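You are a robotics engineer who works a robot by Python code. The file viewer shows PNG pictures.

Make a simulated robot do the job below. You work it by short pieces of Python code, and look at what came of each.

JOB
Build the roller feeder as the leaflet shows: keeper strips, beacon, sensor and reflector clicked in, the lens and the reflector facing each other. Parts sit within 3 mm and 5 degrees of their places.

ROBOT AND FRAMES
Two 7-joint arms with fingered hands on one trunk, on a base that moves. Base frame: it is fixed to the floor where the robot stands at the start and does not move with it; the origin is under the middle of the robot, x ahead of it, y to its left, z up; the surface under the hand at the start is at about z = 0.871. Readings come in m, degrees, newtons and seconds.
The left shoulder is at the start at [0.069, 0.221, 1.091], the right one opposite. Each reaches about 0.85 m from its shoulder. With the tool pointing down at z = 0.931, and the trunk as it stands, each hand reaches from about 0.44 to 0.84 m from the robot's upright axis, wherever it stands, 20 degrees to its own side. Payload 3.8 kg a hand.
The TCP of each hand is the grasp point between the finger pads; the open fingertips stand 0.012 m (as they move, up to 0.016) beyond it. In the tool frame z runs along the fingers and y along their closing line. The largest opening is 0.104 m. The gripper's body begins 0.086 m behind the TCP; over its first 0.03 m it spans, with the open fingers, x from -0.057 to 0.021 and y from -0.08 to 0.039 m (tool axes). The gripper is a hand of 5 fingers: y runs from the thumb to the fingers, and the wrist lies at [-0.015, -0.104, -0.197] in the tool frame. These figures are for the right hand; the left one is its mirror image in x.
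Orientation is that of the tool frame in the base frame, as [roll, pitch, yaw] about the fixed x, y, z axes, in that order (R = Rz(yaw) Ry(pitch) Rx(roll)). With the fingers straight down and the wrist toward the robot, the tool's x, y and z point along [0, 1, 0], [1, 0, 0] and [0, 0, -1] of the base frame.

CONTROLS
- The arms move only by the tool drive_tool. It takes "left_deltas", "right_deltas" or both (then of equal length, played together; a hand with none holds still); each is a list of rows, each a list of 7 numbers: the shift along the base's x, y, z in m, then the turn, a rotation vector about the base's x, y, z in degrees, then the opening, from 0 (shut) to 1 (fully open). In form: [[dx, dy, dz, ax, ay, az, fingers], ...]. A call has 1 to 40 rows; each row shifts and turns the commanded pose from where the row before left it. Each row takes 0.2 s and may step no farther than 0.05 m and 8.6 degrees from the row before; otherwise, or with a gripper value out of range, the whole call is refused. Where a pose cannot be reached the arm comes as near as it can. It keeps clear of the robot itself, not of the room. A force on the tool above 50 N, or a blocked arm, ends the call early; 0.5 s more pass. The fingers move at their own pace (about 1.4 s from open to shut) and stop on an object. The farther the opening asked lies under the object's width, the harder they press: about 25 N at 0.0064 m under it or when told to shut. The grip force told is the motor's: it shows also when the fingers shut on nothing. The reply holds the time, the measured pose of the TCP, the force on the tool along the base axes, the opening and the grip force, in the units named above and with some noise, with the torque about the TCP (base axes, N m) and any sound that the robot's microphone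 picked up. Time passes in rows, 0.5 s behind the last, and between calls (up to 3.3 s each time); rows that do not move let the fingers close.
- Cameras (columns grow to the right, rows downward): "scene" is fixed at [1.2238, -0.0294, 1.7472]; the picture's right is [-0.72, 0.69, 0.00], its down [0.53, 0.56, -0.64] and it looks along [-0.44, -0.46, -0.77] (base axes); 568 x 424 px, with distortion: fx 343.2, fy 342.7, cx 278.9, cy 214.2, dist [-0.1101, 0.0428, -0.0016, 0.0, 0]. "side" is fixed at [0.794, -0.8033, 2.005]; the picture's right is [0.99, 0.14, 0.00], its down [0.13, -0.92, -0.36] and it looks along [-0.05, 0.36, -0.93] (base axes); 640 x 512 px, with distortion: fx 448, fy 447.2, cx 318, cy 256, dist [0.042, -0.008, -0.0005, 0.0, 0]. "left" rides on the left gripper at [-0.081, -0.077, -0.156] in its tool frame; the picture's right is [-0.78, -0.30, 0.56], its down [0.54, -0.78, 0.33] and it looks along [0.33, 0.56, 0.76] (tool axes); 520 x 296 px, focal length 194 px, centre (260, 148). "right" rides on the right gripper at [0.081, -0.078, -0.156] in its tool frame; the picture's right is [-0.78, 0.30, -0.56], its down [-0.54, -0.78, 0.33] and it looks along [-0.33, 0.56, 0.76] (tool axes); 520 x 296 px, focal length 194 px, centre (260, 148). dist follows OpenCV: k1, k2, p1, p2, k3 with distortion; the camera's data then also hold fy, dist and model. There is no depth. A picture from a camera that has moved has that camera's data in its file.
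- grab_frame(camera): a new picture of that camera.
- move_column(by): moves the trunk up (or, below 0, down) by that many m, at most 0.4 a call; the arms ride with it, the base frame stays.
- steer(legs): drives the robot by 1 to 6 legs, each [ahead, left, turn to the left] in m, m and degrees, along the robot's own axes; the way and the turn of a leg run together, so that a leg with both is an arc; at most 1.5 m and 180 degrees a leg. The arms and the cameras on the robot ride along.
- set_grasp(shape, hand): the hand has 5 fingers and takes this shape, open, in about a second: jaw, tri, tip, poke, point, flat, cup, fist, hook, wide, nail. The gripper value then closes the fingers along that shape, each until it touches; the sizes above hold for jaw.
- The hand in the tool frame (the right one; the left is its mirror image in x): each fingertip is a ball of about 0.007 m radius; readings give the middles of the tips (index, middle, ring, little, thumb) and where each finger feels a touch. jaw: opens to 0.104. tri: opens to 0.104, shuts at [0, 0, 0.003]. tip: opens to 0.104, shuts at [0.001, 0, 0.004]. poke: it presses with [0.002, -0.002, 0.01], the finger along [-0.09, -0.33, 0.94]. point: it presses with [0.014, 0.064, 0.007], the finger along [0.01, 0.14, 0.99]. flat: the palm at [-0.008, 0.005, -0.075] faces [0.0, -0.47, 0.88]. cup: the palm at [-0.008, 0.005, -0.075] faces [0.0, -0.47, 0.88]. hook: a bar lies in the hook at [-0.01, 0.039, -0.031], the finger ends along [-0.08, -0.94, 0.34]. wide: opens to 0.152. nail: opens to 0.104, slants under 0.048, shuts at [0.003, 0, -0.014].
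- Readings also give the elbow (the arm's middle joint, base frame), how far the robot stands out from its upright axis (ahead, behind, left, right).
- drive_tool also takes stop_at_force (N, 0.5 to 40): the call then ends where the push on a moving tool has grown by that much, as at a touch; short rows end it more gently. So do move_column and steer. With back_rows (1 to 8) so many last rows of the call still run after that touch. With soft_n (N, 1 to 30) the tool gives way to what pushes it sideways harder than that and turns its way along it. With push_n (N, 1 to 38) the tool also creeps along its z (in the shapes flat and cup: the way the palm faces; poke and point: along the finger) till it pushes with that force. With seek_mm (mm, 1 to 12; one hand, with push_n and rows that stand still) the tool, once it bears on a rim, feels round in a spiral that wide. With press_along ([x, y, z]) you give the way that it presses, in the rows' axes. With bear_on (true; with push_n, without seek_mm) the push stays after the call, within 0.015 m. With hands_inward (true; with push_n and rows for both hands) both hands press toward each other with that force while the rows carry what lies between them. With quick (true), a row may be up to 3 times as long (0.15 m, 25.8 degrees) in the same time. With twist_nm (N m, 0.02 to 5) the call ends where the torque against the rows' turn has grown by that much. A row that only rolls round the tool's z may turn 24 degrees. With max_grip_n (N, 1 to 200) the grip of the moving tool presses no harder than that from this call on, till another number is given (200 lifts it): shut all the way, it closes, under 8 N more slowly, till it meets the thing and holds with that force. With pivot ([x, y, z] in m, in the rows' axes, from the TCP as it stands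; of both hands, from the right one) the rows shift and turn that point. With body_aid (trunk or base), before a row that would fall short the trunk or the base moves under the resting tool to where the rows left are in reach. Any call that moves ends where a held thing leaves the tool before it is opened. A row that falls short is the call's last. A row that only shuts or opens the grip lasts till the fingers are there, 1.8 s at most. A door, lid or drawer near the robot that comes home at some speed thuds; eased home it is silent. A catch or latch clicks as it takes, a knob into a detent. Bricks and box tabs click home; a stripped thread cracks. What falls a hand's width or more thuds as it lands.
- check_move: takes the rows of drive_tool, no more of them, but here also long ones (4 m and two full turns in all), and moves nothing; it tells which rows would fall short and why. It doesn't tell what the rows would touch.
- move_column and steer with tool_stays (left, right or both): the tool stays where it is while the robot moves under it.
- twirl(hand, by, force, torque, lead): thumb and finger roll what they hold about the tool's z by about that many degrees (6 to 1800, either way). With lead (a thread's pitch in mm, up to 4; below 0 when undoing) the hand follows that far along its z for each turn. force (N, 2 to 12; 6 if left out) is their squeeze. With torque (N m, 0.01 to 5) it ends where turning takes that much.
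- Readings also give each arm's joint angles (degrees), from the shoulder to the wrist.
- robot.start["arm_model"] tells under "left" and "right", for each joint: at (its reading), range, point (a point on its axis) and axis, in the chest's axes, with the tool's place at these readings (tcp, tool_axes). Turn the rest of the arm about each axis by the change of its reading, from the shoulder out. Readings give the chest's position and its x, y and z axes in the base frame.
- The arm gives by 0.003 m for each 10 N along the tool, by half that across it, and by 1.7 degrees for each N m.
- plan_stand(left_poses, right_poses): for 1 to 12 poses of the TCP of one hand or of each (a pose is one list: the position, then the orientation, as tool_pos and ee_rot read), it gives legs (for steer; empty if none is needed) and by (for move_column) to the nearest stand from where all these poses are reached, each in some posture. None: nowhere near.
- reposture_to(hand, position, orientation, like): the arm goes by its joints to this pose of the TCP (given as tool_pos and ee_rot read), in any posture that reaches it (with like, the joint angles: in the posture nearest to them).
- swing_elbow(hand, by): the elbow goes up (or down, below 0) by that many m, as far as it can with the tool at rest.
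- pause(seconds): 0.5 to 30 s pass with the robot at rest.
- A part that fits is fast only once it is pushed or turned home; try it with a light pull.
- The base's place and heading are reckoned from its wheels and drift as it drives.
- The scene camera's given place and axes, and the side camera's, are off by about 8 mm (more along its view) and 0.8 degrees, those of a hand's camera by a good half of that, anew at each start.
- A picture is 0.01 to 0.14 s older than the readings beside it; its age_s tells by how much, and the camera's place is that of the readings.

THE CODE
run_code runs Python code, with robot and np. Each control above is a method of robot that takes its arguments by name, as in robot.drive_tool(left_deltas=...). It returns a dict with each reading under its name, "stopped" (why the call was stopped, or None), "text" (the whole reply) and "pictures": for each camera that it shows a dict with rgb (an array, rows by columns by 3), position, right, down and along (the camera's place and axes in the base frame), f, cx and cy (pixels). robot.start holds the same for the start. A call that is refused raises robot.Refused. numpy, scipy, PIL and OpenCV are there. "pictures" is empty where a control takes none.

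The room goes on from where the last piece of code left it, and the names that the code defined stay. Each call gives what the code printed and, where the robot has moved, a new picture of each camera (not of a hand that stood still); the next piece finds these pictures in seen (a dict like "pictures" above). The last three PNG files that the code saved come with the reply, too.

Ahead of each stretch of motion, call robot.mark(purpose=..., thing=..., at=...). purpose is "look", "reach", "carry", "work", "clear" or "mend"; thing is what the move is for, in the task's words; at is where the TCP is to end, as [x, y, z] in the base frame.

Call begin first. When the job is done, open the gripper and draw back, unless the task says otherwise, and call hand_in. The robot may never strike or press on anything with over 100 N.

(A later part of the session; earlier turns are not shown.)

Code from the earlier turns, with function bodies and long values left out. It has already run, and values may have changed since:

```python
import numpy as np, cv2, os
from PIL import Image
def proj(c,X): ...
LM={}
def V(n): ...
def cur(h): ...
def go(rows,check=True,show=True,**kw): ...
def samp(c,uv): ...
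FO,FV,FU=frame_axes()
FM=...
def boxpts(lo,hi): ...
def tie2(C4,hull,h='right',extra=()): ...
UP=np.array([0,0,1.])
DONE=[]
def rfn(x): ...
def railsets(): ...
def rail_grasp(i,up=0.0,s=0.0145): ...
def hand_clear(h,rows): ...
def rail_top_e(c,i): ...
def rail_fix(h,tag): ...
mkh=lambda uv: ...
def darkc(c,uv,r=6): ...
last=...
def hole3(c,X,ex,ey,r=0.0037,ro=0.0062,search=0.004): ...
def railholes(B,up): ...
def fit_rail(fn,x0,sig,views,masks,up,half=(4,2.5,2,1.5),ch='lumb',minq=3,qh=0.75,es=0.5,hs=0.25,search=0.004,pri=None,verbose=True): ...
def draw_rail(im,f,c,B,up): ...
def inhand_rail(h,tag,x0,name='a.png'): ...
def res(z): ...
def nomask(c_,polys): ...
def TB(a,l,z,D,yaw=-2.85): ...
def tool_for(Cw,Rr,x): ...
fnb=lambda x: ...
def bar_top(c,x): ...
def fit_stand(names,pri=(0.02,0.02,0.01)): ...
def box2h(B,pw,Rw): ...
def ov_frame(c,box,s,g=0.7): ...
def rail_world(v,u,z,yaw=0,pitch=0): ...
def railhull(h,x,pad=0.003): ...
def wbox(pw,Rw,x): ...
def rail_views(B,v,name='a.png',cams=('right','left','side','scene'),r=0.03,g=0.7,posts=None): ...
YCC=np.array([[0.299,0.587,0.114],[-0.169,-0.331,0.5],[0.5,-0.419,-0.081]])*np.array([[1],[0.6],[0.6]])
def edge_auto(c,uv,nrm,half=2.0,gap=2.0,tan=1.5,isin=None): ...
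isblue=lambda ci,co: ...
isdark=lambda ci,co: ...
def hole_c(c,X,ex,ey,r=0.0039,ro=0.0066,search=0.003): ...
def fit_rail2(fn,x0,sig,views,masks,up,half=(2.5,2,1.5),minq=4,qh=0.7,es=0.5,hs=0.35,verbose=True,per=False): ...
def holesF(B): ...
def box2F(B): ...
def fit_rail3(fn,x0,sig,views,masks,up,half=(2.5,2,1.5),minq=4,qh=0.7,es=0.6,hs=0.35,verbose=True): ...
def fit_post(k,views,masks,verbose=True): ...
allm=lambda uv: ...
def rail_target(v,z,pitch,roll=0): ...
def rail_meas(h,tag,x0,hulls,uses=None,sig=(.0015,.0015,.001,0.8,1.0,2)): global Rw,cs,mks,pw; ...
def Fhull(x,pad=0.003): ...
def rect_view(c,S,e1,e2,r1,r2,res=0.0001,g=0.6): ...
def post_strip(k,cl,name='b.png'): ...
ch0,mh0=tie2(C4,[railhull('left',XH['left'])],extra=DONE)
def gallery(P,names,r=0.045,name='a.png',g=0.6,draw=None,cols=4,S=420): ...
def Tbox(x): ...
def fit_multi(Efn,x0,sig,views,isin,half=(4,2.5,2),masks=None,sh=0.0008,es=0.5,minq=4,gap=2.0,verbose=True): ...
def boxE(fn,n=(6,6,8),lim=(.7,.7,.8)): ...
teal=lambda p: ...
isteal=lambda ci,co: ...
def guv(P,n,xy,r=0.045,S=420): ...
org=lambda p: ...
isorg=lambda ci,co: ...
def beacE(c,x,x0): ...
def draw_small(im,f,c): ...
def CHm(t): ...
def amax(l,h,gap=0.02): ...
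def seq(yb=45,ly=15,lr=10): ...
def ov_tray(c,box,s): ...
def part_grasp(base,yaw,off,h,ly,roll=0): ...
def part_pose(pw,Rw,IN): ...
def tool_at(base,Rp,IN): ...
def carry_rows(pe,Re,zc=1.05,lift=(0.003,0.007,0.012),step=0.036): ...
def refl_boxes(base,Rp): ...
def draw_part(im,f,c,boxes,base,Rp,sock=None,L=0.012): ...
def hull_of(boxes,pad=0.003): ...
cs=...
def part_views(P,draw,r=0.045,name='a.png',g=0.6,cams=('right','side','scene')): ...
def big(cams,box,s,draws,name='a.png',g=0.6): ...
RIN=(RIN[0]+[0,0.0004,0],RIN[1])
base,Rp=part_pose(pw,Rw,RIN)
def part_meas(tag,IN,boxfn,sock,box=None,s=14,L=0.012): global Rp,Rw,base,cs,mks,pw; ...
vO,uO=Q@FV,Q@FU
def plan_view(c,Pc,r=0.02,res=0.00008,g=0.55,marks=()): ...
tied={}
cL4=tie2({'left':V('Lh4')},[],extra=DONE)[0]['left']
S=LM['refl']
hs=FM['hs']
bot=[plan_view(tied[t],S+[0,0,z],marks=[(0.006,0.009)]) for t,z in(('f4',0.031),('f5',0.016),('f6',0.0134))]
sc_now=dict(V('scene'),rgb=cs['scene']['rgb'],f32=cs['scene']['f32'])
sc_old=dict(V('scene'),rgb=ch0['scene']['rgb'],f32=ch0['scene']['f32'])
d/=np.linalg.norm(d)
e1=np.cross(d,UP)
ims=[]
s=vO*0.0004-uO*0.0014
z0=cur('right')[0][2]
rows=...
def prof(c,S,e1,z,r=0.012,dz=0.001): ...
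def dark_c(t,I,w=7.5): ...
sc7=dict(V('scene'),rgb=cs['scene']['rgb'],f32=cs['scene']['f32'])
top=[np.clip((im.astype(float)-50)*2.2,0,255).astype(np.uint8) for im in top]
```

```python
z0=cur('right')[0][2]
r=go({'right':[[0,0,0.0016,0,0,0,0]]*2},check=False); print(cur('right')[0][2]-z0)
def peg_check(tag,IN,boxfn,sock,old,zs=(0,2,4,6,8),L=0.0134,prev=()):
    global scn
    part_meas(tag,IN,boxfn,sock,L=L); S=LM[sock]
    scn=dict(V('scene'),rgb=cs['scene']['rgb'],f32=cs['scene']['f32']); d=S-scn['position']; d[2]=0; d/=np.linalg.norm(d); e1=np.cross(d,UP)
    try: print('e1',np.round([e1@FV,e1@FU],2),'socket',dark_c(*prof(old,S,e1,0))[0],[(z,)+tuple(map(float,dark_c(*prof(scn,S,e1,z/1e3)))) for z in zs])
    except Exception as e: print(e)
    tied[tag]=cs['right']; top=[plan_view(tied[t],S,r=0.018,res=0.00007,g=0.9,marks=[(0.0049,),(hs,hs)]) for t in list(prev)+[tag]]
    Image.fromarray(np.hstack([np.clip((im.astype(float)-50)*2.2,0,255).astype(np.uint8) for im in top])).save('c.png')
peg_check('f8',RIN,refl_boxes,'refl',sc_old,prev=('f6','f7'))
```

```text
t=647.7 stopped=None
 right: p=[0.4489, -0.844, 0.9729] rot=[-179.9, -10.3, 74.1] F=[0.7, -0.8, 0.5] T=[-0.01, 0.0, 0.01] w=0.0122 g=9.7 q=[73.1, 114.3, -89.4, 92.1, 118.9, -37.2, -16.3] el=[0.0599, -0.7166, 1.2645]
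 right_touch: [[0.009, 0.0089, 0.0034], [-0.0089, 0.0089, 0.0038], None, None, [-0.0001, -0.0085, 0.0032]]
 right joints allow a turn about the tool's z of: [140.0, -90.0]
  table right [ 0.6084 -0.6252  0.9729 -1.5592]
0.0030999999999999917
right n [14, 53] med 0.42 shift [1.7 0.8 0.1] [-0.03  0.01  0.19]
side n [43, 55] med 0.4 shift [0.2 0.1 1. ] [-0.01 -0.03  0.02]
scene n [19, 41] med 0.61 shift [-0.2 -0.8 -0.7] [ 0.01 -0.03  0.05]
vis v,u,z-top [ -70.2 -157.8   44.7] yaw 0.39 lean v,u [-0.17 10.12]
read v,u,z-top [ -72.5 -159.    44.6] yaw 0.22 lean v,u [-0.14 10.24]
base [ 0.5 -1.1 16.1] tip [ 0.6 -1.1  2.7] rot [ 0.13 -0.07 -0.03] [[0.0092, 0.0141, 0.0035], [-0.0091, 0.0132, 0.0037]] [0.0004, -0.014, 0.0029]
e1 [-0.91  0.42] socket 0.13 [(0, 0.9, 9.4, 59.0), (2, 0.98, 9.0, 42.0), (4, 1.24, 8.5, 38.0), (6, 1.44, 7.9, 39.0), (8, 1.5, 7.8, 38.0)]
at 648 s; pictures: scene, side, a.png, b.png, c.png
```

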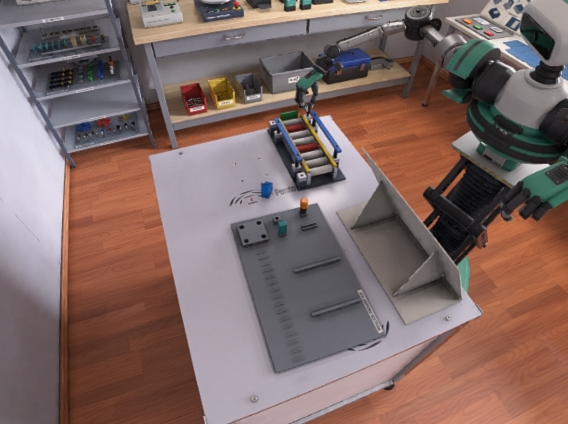

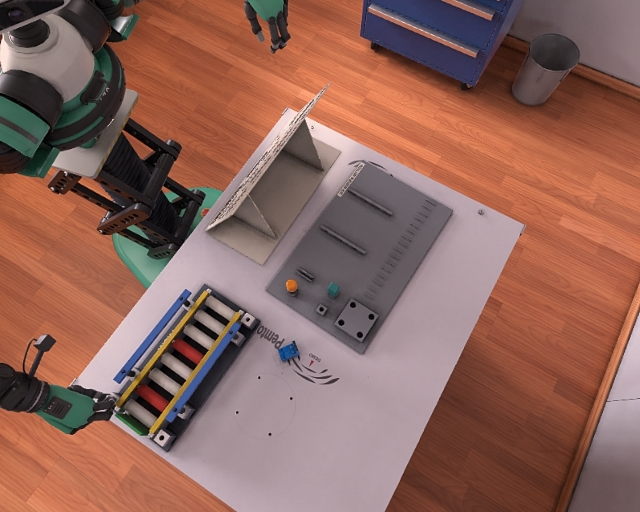

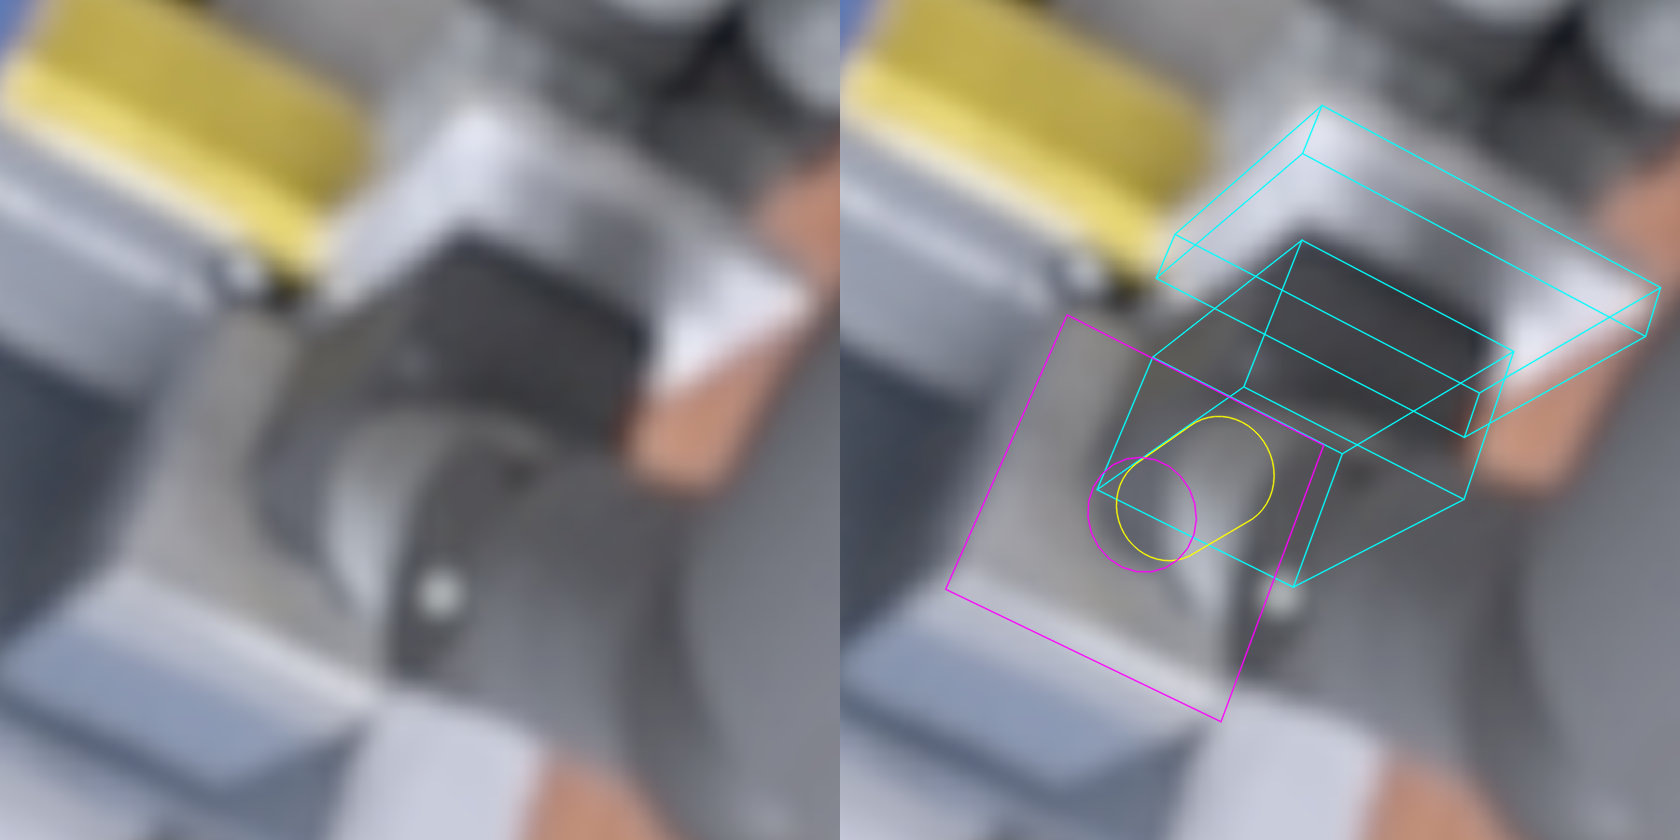

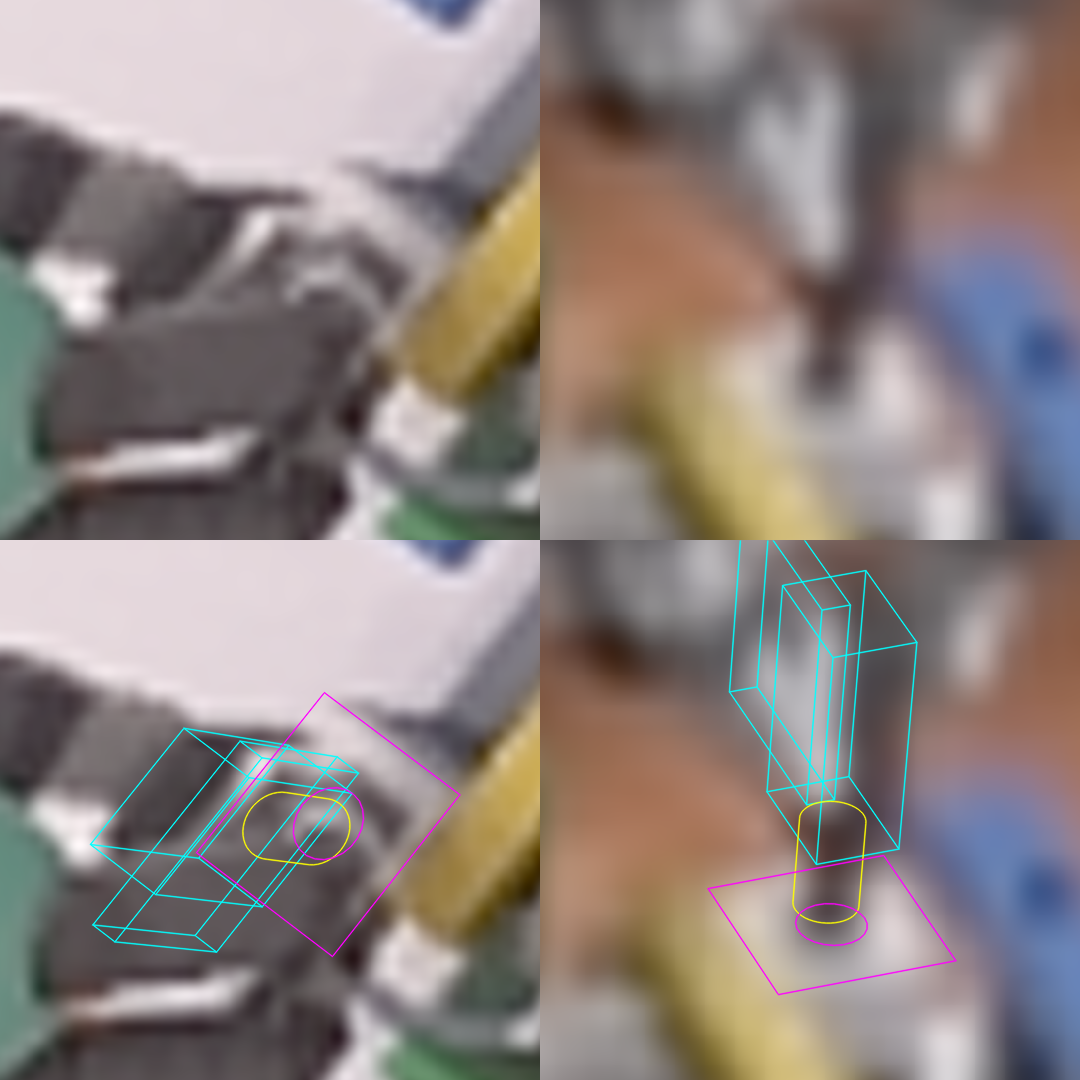

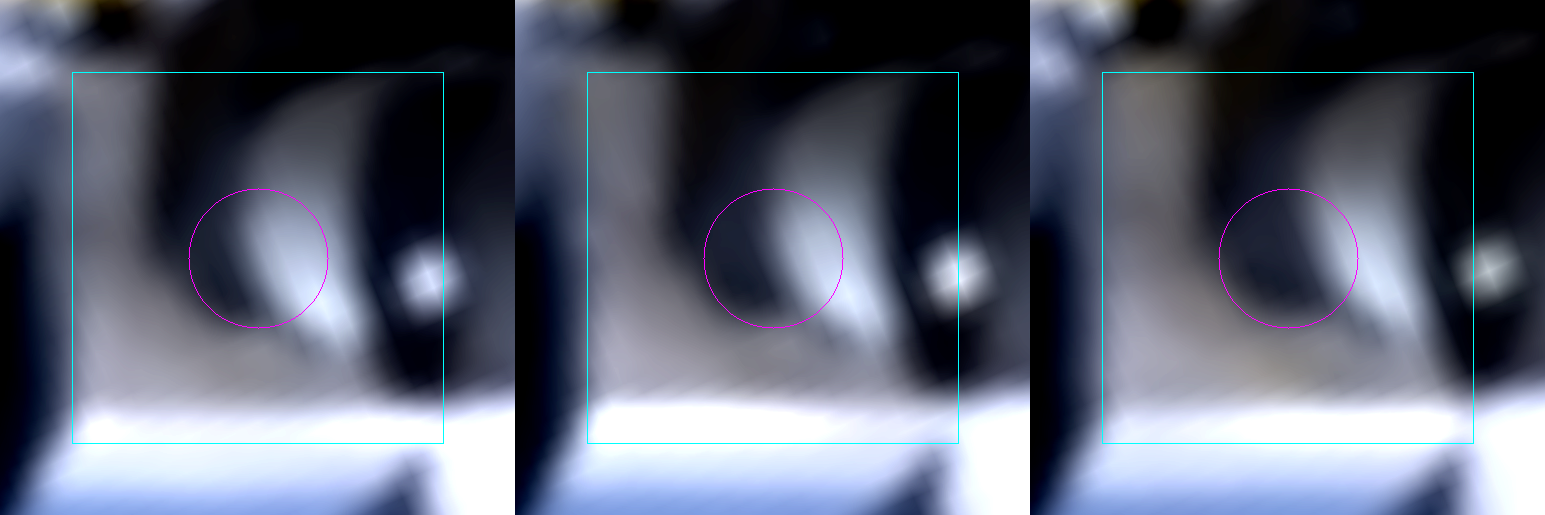

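```python
s=vO*0.0008-uO*0.0009; z0=cur('right')[0][2]
rows=[[s[0],s[1],0,0,0,0,0]]+[[0,0,-z,0,0,0,0] for z in(0.001,0.0015,0.0015,0.002,0.002,0.002,0.002,0.002,0.002)]
r=go({'right':rows},check=False,stop_at_force=3); print(z0-cur('right')[0][2])
peg_check('f9',RIN,refl_boxes,'refl',sc_old,prev=('f7','f8'))
```

```text
t=650.1 stopped=None
 right: p=[0.4492, -0.8461, 0.9576] rot=[180.0, -10.3, 74.1] F=[0.1, 0.6, 1.4] T=[-0.01, -0.04, 0.03] w=0.0122 g=10.4 q=[73.4, 113.1, -91.8, 91.0, 120.1, -35.2, -18.0] el=[0.0623, -0.7191, 1.261]
 right_touch: [[0.0092, 0.0088, 0.0038], [-0.0101, 0.0093, 0.004], None, None, [-0.0004, -0.0086, 0.0025]]
 right joints allow a turn about the tool's z of: [180.0, -90.0]
  table right [ 0.6092 -0.6271  0.9576 -1.577 ]
0.01529999999999998
right n [10, 50] med 0.38 shift [ 1.4  0.9 -0.3] [-0.04 -0.02  0.24]
side n [43, 55] med 0.41 shift [0.2 0.1 1. ] [-0.01 -0.03  0.02]
scene n [19, 40] med 0.63 shift [-0.2 -0.7 -0.6] [ 0.01 -0.02  0.04]
vis v,u,z-top [ -69.1 -158.3   30.1] yaw 0.4 lean v,u [-0.05 10.13]
read v,u,z-top [ -71.6 -160.9   29.3] yaw 0.2 lean v,u [-0.04 10.24]
base [ 1.7 -1.7  1.5] tip [  1.8  -1.6 -11.9] rot [ 0.14 -0.2  -0.02] [[0.0092, 0.0141, 0.0035], [-0.0091, 0.0132, 0.0037]] [0.0004, -0.014, 0.0029]
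e1 [-0.91  0.42] socket 0.13 [(0, -0.34, 14.9, 34.0), (2, -0.28, 15.2, 26.0), (4, 2.59, 10.1, 27.0), (6, 2.93, 9.2, 26.0), (8, 2.89, 9.0, 25.0)]
at 650 s; pictures: scene, right, side, a.png, b.png, c.png
```

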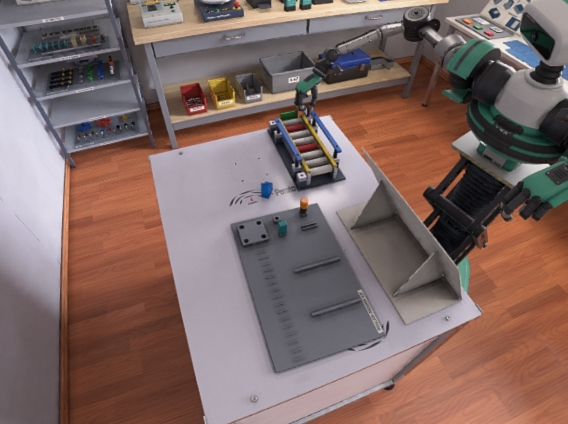

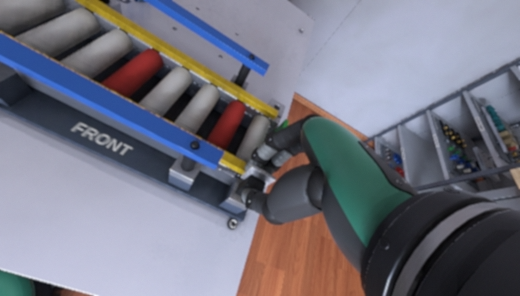

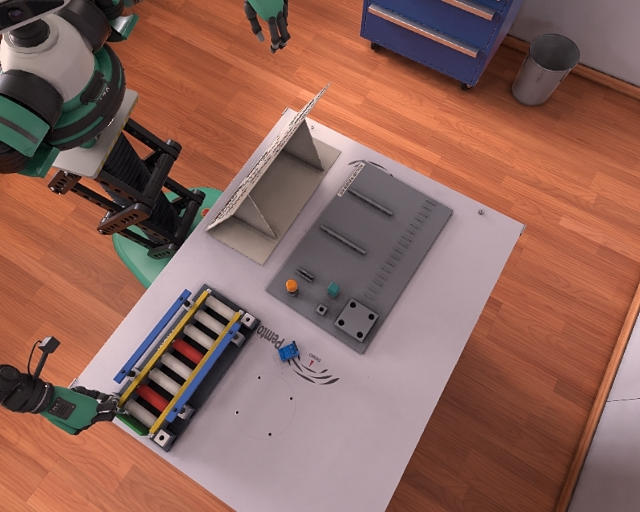

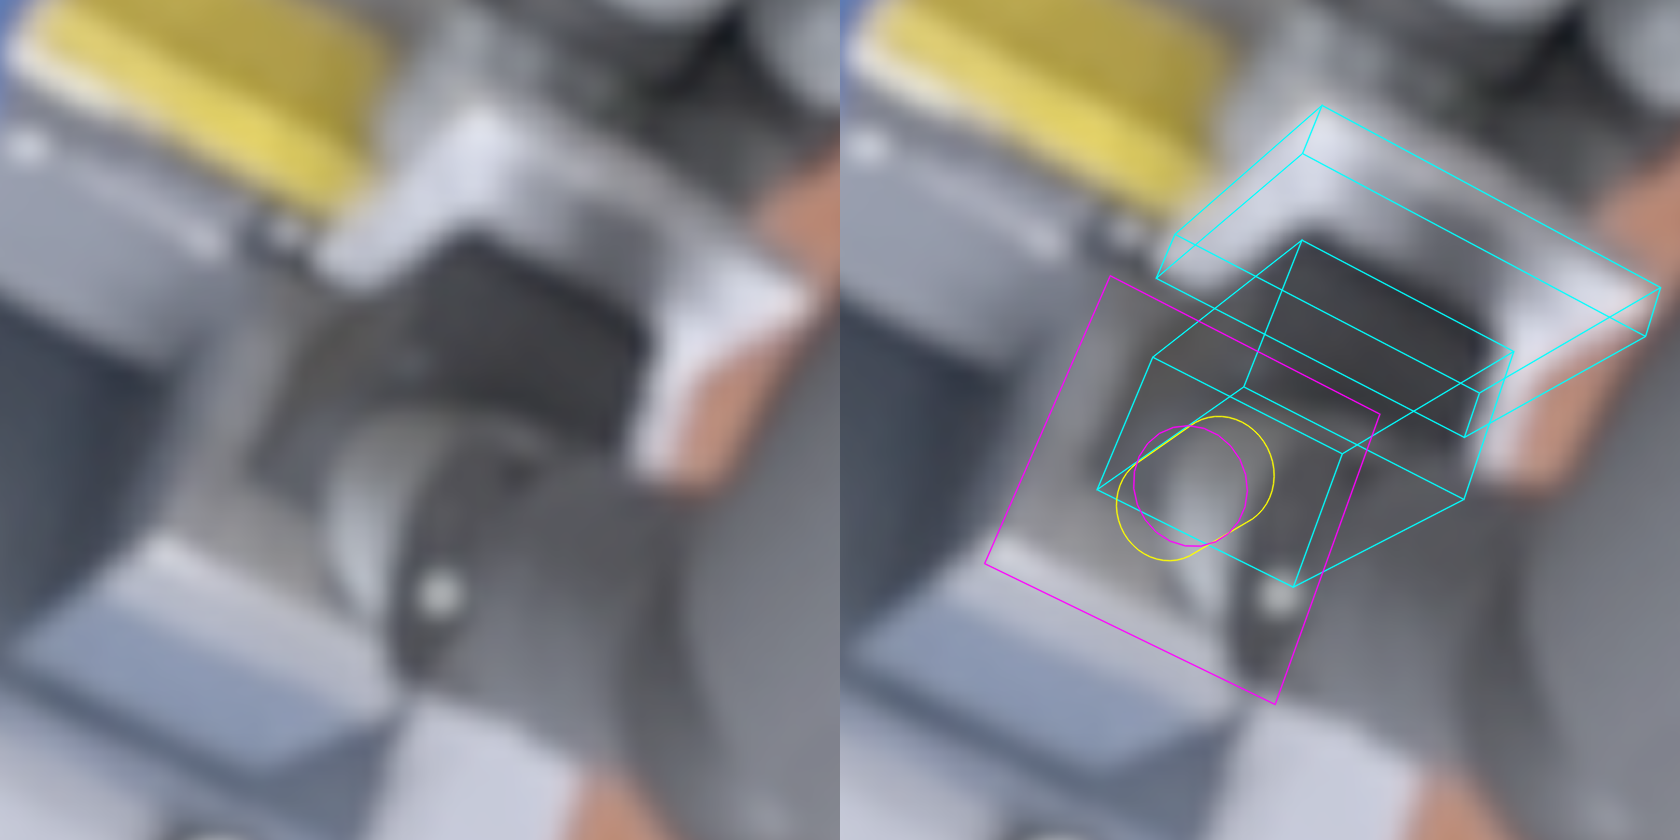

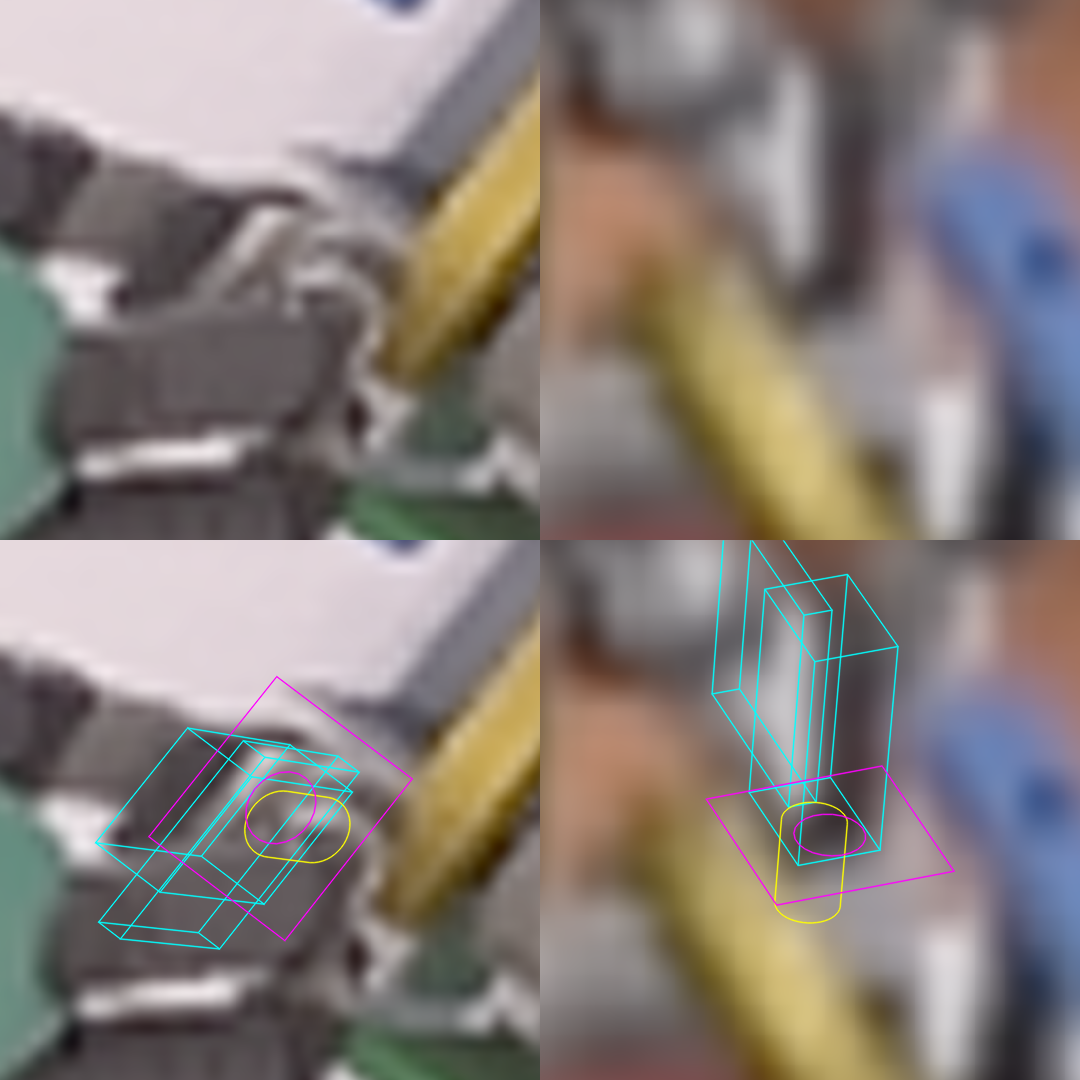

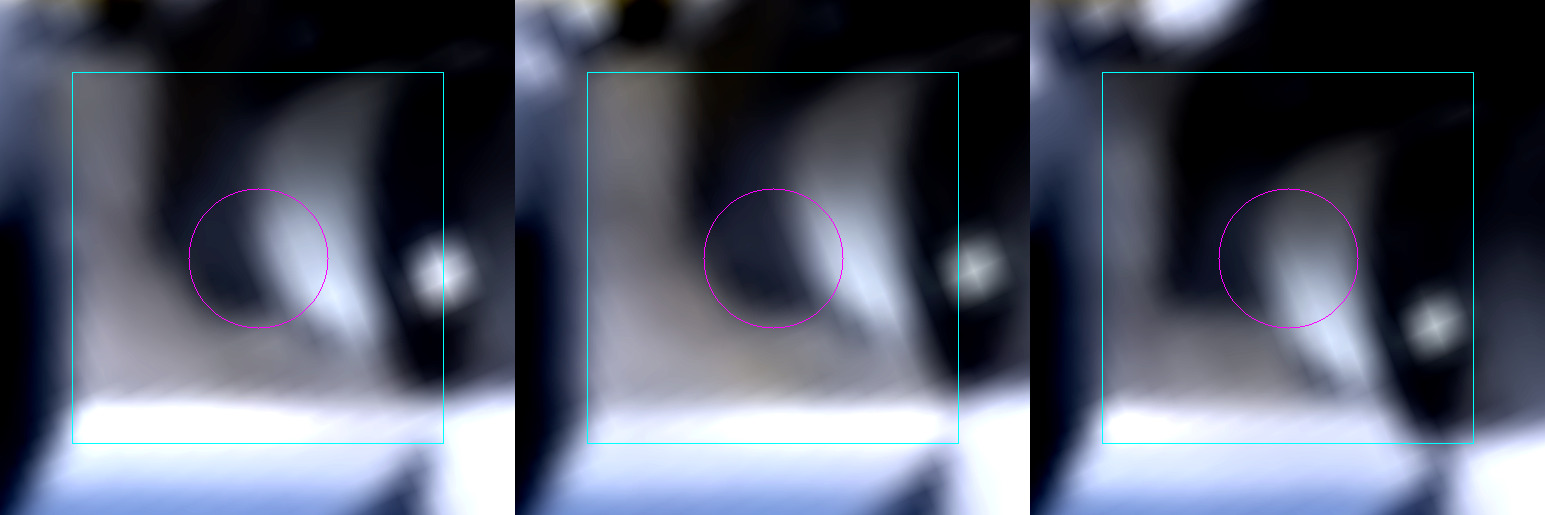

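```python
z0=cur('right')[0][2]
robot.mark(purpose="work",thing="reflector (click it in)",at=(cur('right')[0]-[0,0,0.003]).tolist())
r=go({'right':[[0,0,-0.001,0,0,0,0]]*6},check=False,stop_at_force=9,max_grip_n=14); print(z0-cur('right')[0][2], last['right_fingertips'])
print([l for l in r['text'].split('\n') if 'heard' in l or 'sound' in l])
part_meas('f10',RIN,refl_boxes,'refl',L=0.0134)
```

```text
t=652.0 stopped=stopped in row 6 (right hand): the force on the tool changed by as much as was asked; the commanded pose now lies on the row's line, as far along as the tool got
 right: p=[0.4495, -0.843, 0.9568] rot=[180.0, -10.3, 74.2] F=[-0.7, 1.8, 3.7] T=[0.0, 0.0, 0.03] w=0.0125 g=14.4 q=[73.5, 113.0, -92.1, 90.8, 120.4, -35.1, -18.4] el=[0.0623, -0.7191, 1.261]
 right_touch: [[0.0087, 0.0076, 0.0024], [-0.0082, 0.0082, 0.0031], None, None, [0.0009, -0.0101, 0.003]]
 right joints allow a turn about the tool's z of: [180.0, -80.0]
 heard: snap
 stopped in row 6 (right hand): the force on the tool changed by as much as was asked; the commanded pose now lies on the row's line, as far along as the tool got
  table right [ 0.6088 -0.6241  0.9568 -1.477 ]
0.0008000000000000229 [[0.0072, 0.013, 0.0028], [-0.0077, 0.0115, 0.0026], [-0.0251, -0.004, -0.0658], [-0.0366, -0.005, -0.0699], [0.0007, -0.0155, 0.0032]]
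['heard: snap']
right n [9, 50] med 0.37 shift [ 2.   1.2 -0. ] [-0.03 -0.01  0.03]
side n [43, 54] med 0.41 shift [0.2 0.1 1. ] [-0.01 -0.03  0.02]
scene n [19, 40] med 0.62 shift [-0.2 -0.7 -0.6] [ 0.01 -0.02  0.04]
vis v,u,z-top [ -69.8 -158.    28.4] yaw 0.34 lean v,u [-0.11 10.09]
read v,u,z-top [ -72.2 -157.8   28.5] yaw 0.3 lean v,u [-0.05 10.24]
base [ 1.  -1.3 -0.3] tip [  1.   -1.3 -13.7] rot [ 0.1  -0.12 -0.09] [[0.0072, 0.013, 0.0028], [-0.0077, 0.0115, 0.0026]] [0.0007, -0.0155, 0.0032]
at 652 s; pictures: scene, side, a.png, b.png
```

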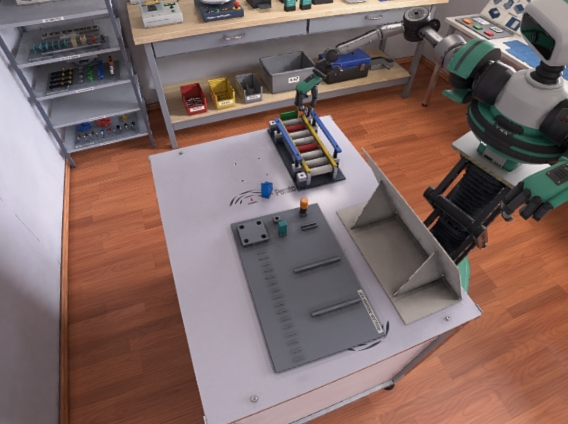

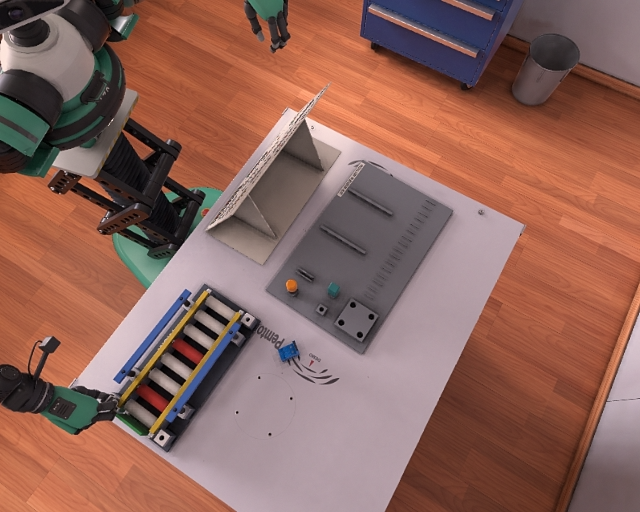

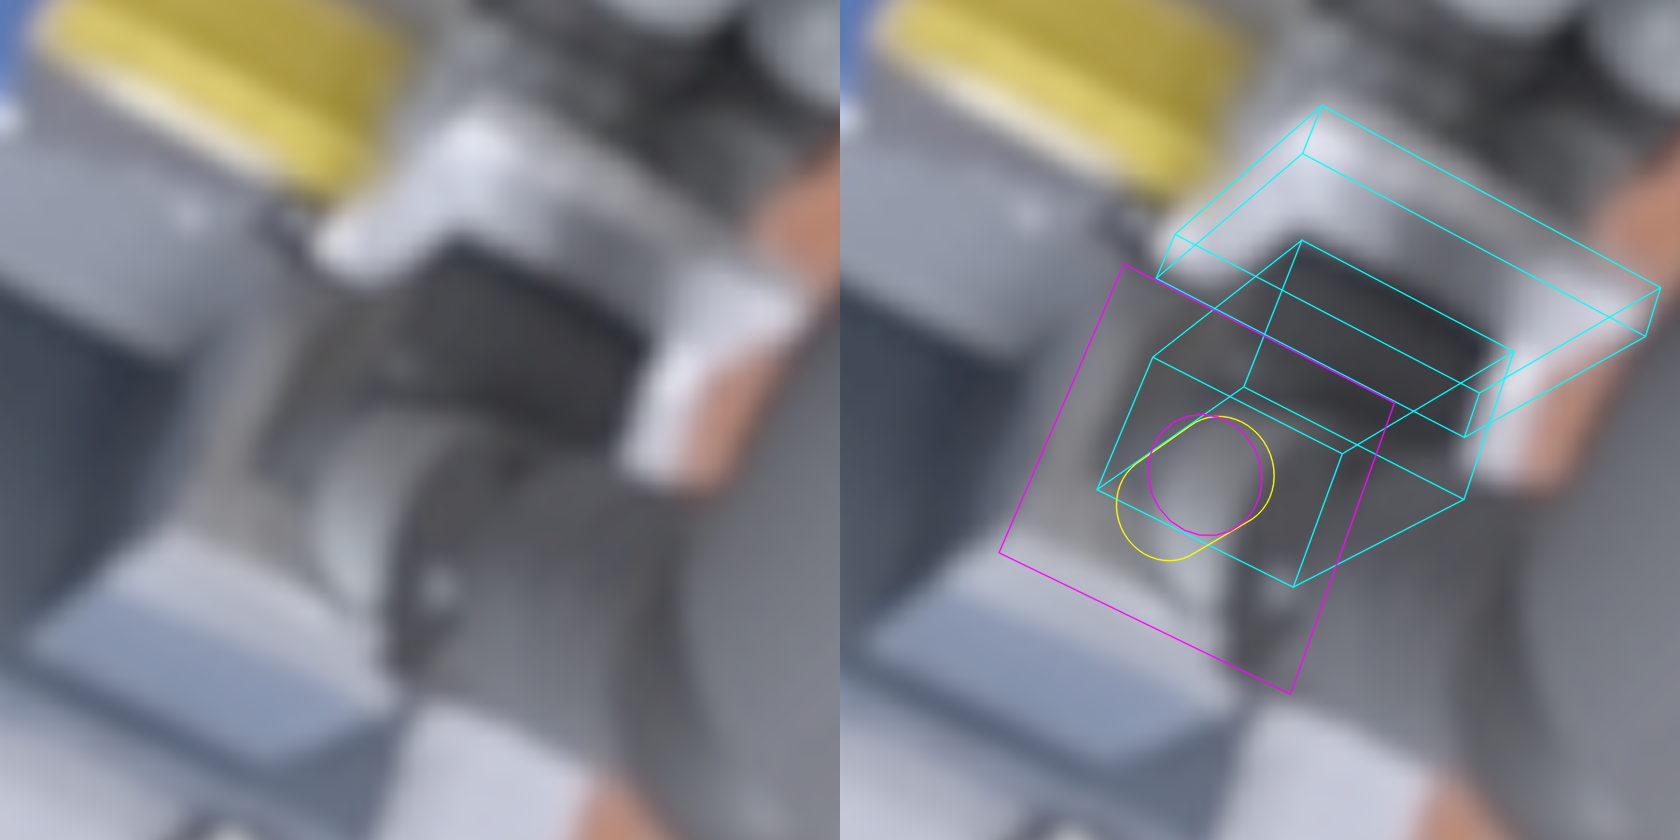

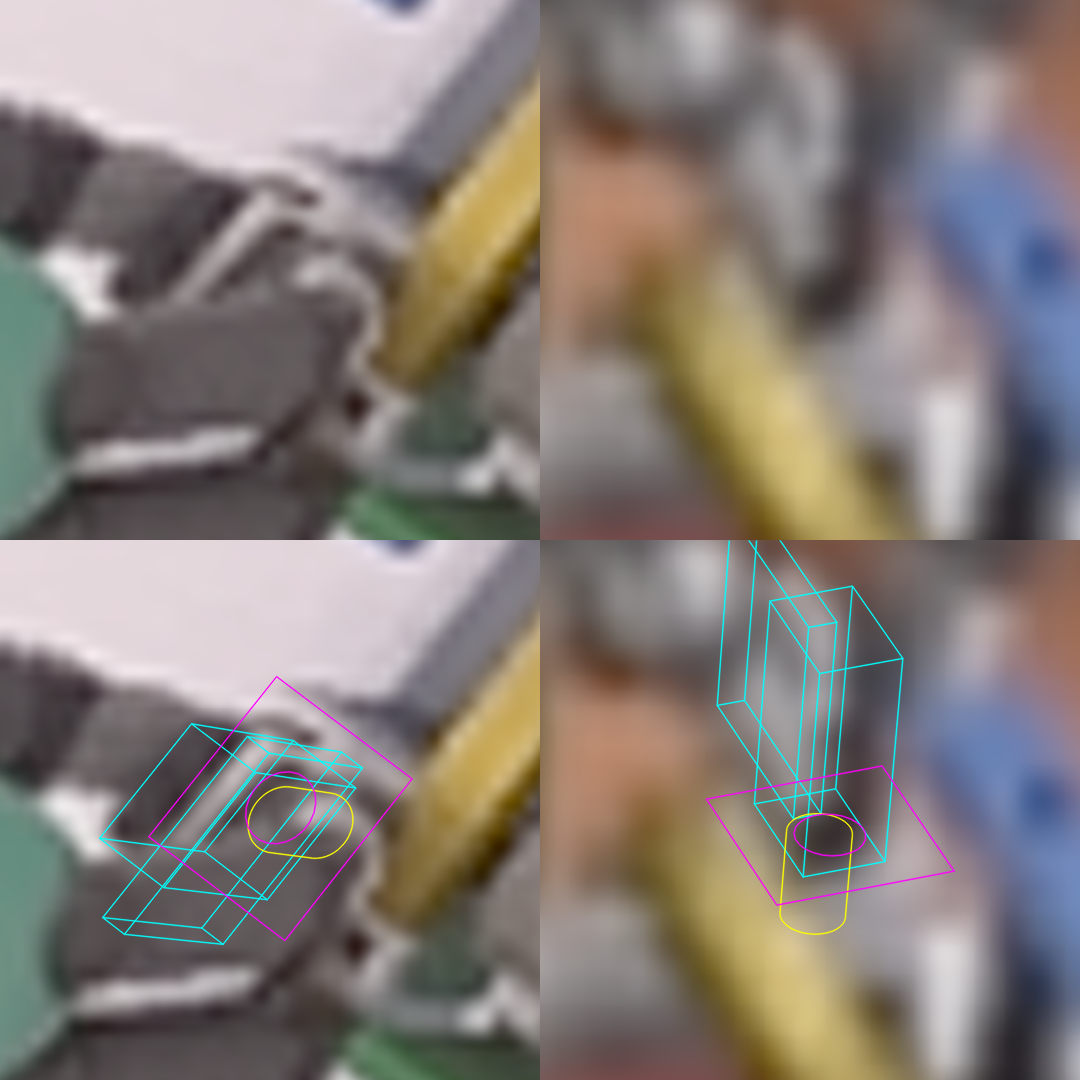

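```python
def pulltest(thing,F=3.0,n=10):
    z0=cur('right')[0][2]; f0=max(last['right_wrist_force'][2],0)
    robot.mark(purpose="work",thing=thing+" (light pull)",at=(cur('right')[0]+[0,0,0.002]).tolist())
    r=go({'right':[[0,0,0.0006,0,0,0,0]]*n},check=False,stop_at_force=float(F+f0*0.7)); print('rose',round(cur('right')[0][2]-z0,4)); return r
r=pulltest('reflector')
part_meas('f11',RIN,refl_boxes,'refl',L=0.0134)
```

```text
t=654.8 stopped=stopped in row 10 (right hand): the force on the tool changed by as much as was asked; the commanded pose now lies on the row's line, as far along as the tool got
 right: p=[0.4499, -0.8453, 0.9589] rot=[180.0, -10.3, 74.1] F=[-0.5, -0.4, 1.4] T=[0.01, 0.0, 0.0] w=0.0109 g=13.7 q=[73.3, 113.3, -91.7, 91.2, 120.0, -35.2, -17.9] el=[0.0612, -0.717, 1.2602]
 right_touch: [[0.0087, 0.0086, 0.0041], [-0.0096, 0.0082, 0.0038], None, None, [0.0002, -0.0086, 0.0033]]
 right joints allow a turn about the tool's z of: [180.0, -90.0]
 heard: pop
 stopped in row 10 (right hand): the force on the tool changed by as much as was asked; the commanded pose now lies on the row's line, as far along as the tool got
  table right [ 0.6097 -0.6262  0.9589 -1.577 ]
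rose 0.0021
right n [15, 50] med 0.38 shift [ 2.8  1.4 -1.1] [-0.05  0.01  0.21]
side n [43, 55] med 0.42 shift [0.2 0.1 1. ] [-0.01 -0.03  0.02]
scene n [20, 40] med 0.65 shift [-0.2 -0.7 -0.6] [ 0.   -0.02  0.03]
vis v,u,z-top [ -69.5 -158.    30.2] yaw 0.38 lean v,u [-0.03 10.17]
read v,u,z-top [ -71.2 -159.9   30.6] yaw 0.2 lean v,u [-0.04 10.24]
base [ 1.4 -1.4  1.5] tip [  1.4  -1.3 -11.9] rot [ 0.18 -0.21 -0.04] [[0.009, 0.0126, 0.0034], [-0.0084, 0.0129, 0.0043]] [0.0005, -0.0145, 0.0025]
at 655 s; pictures: scene, side, a.png, b.png
```

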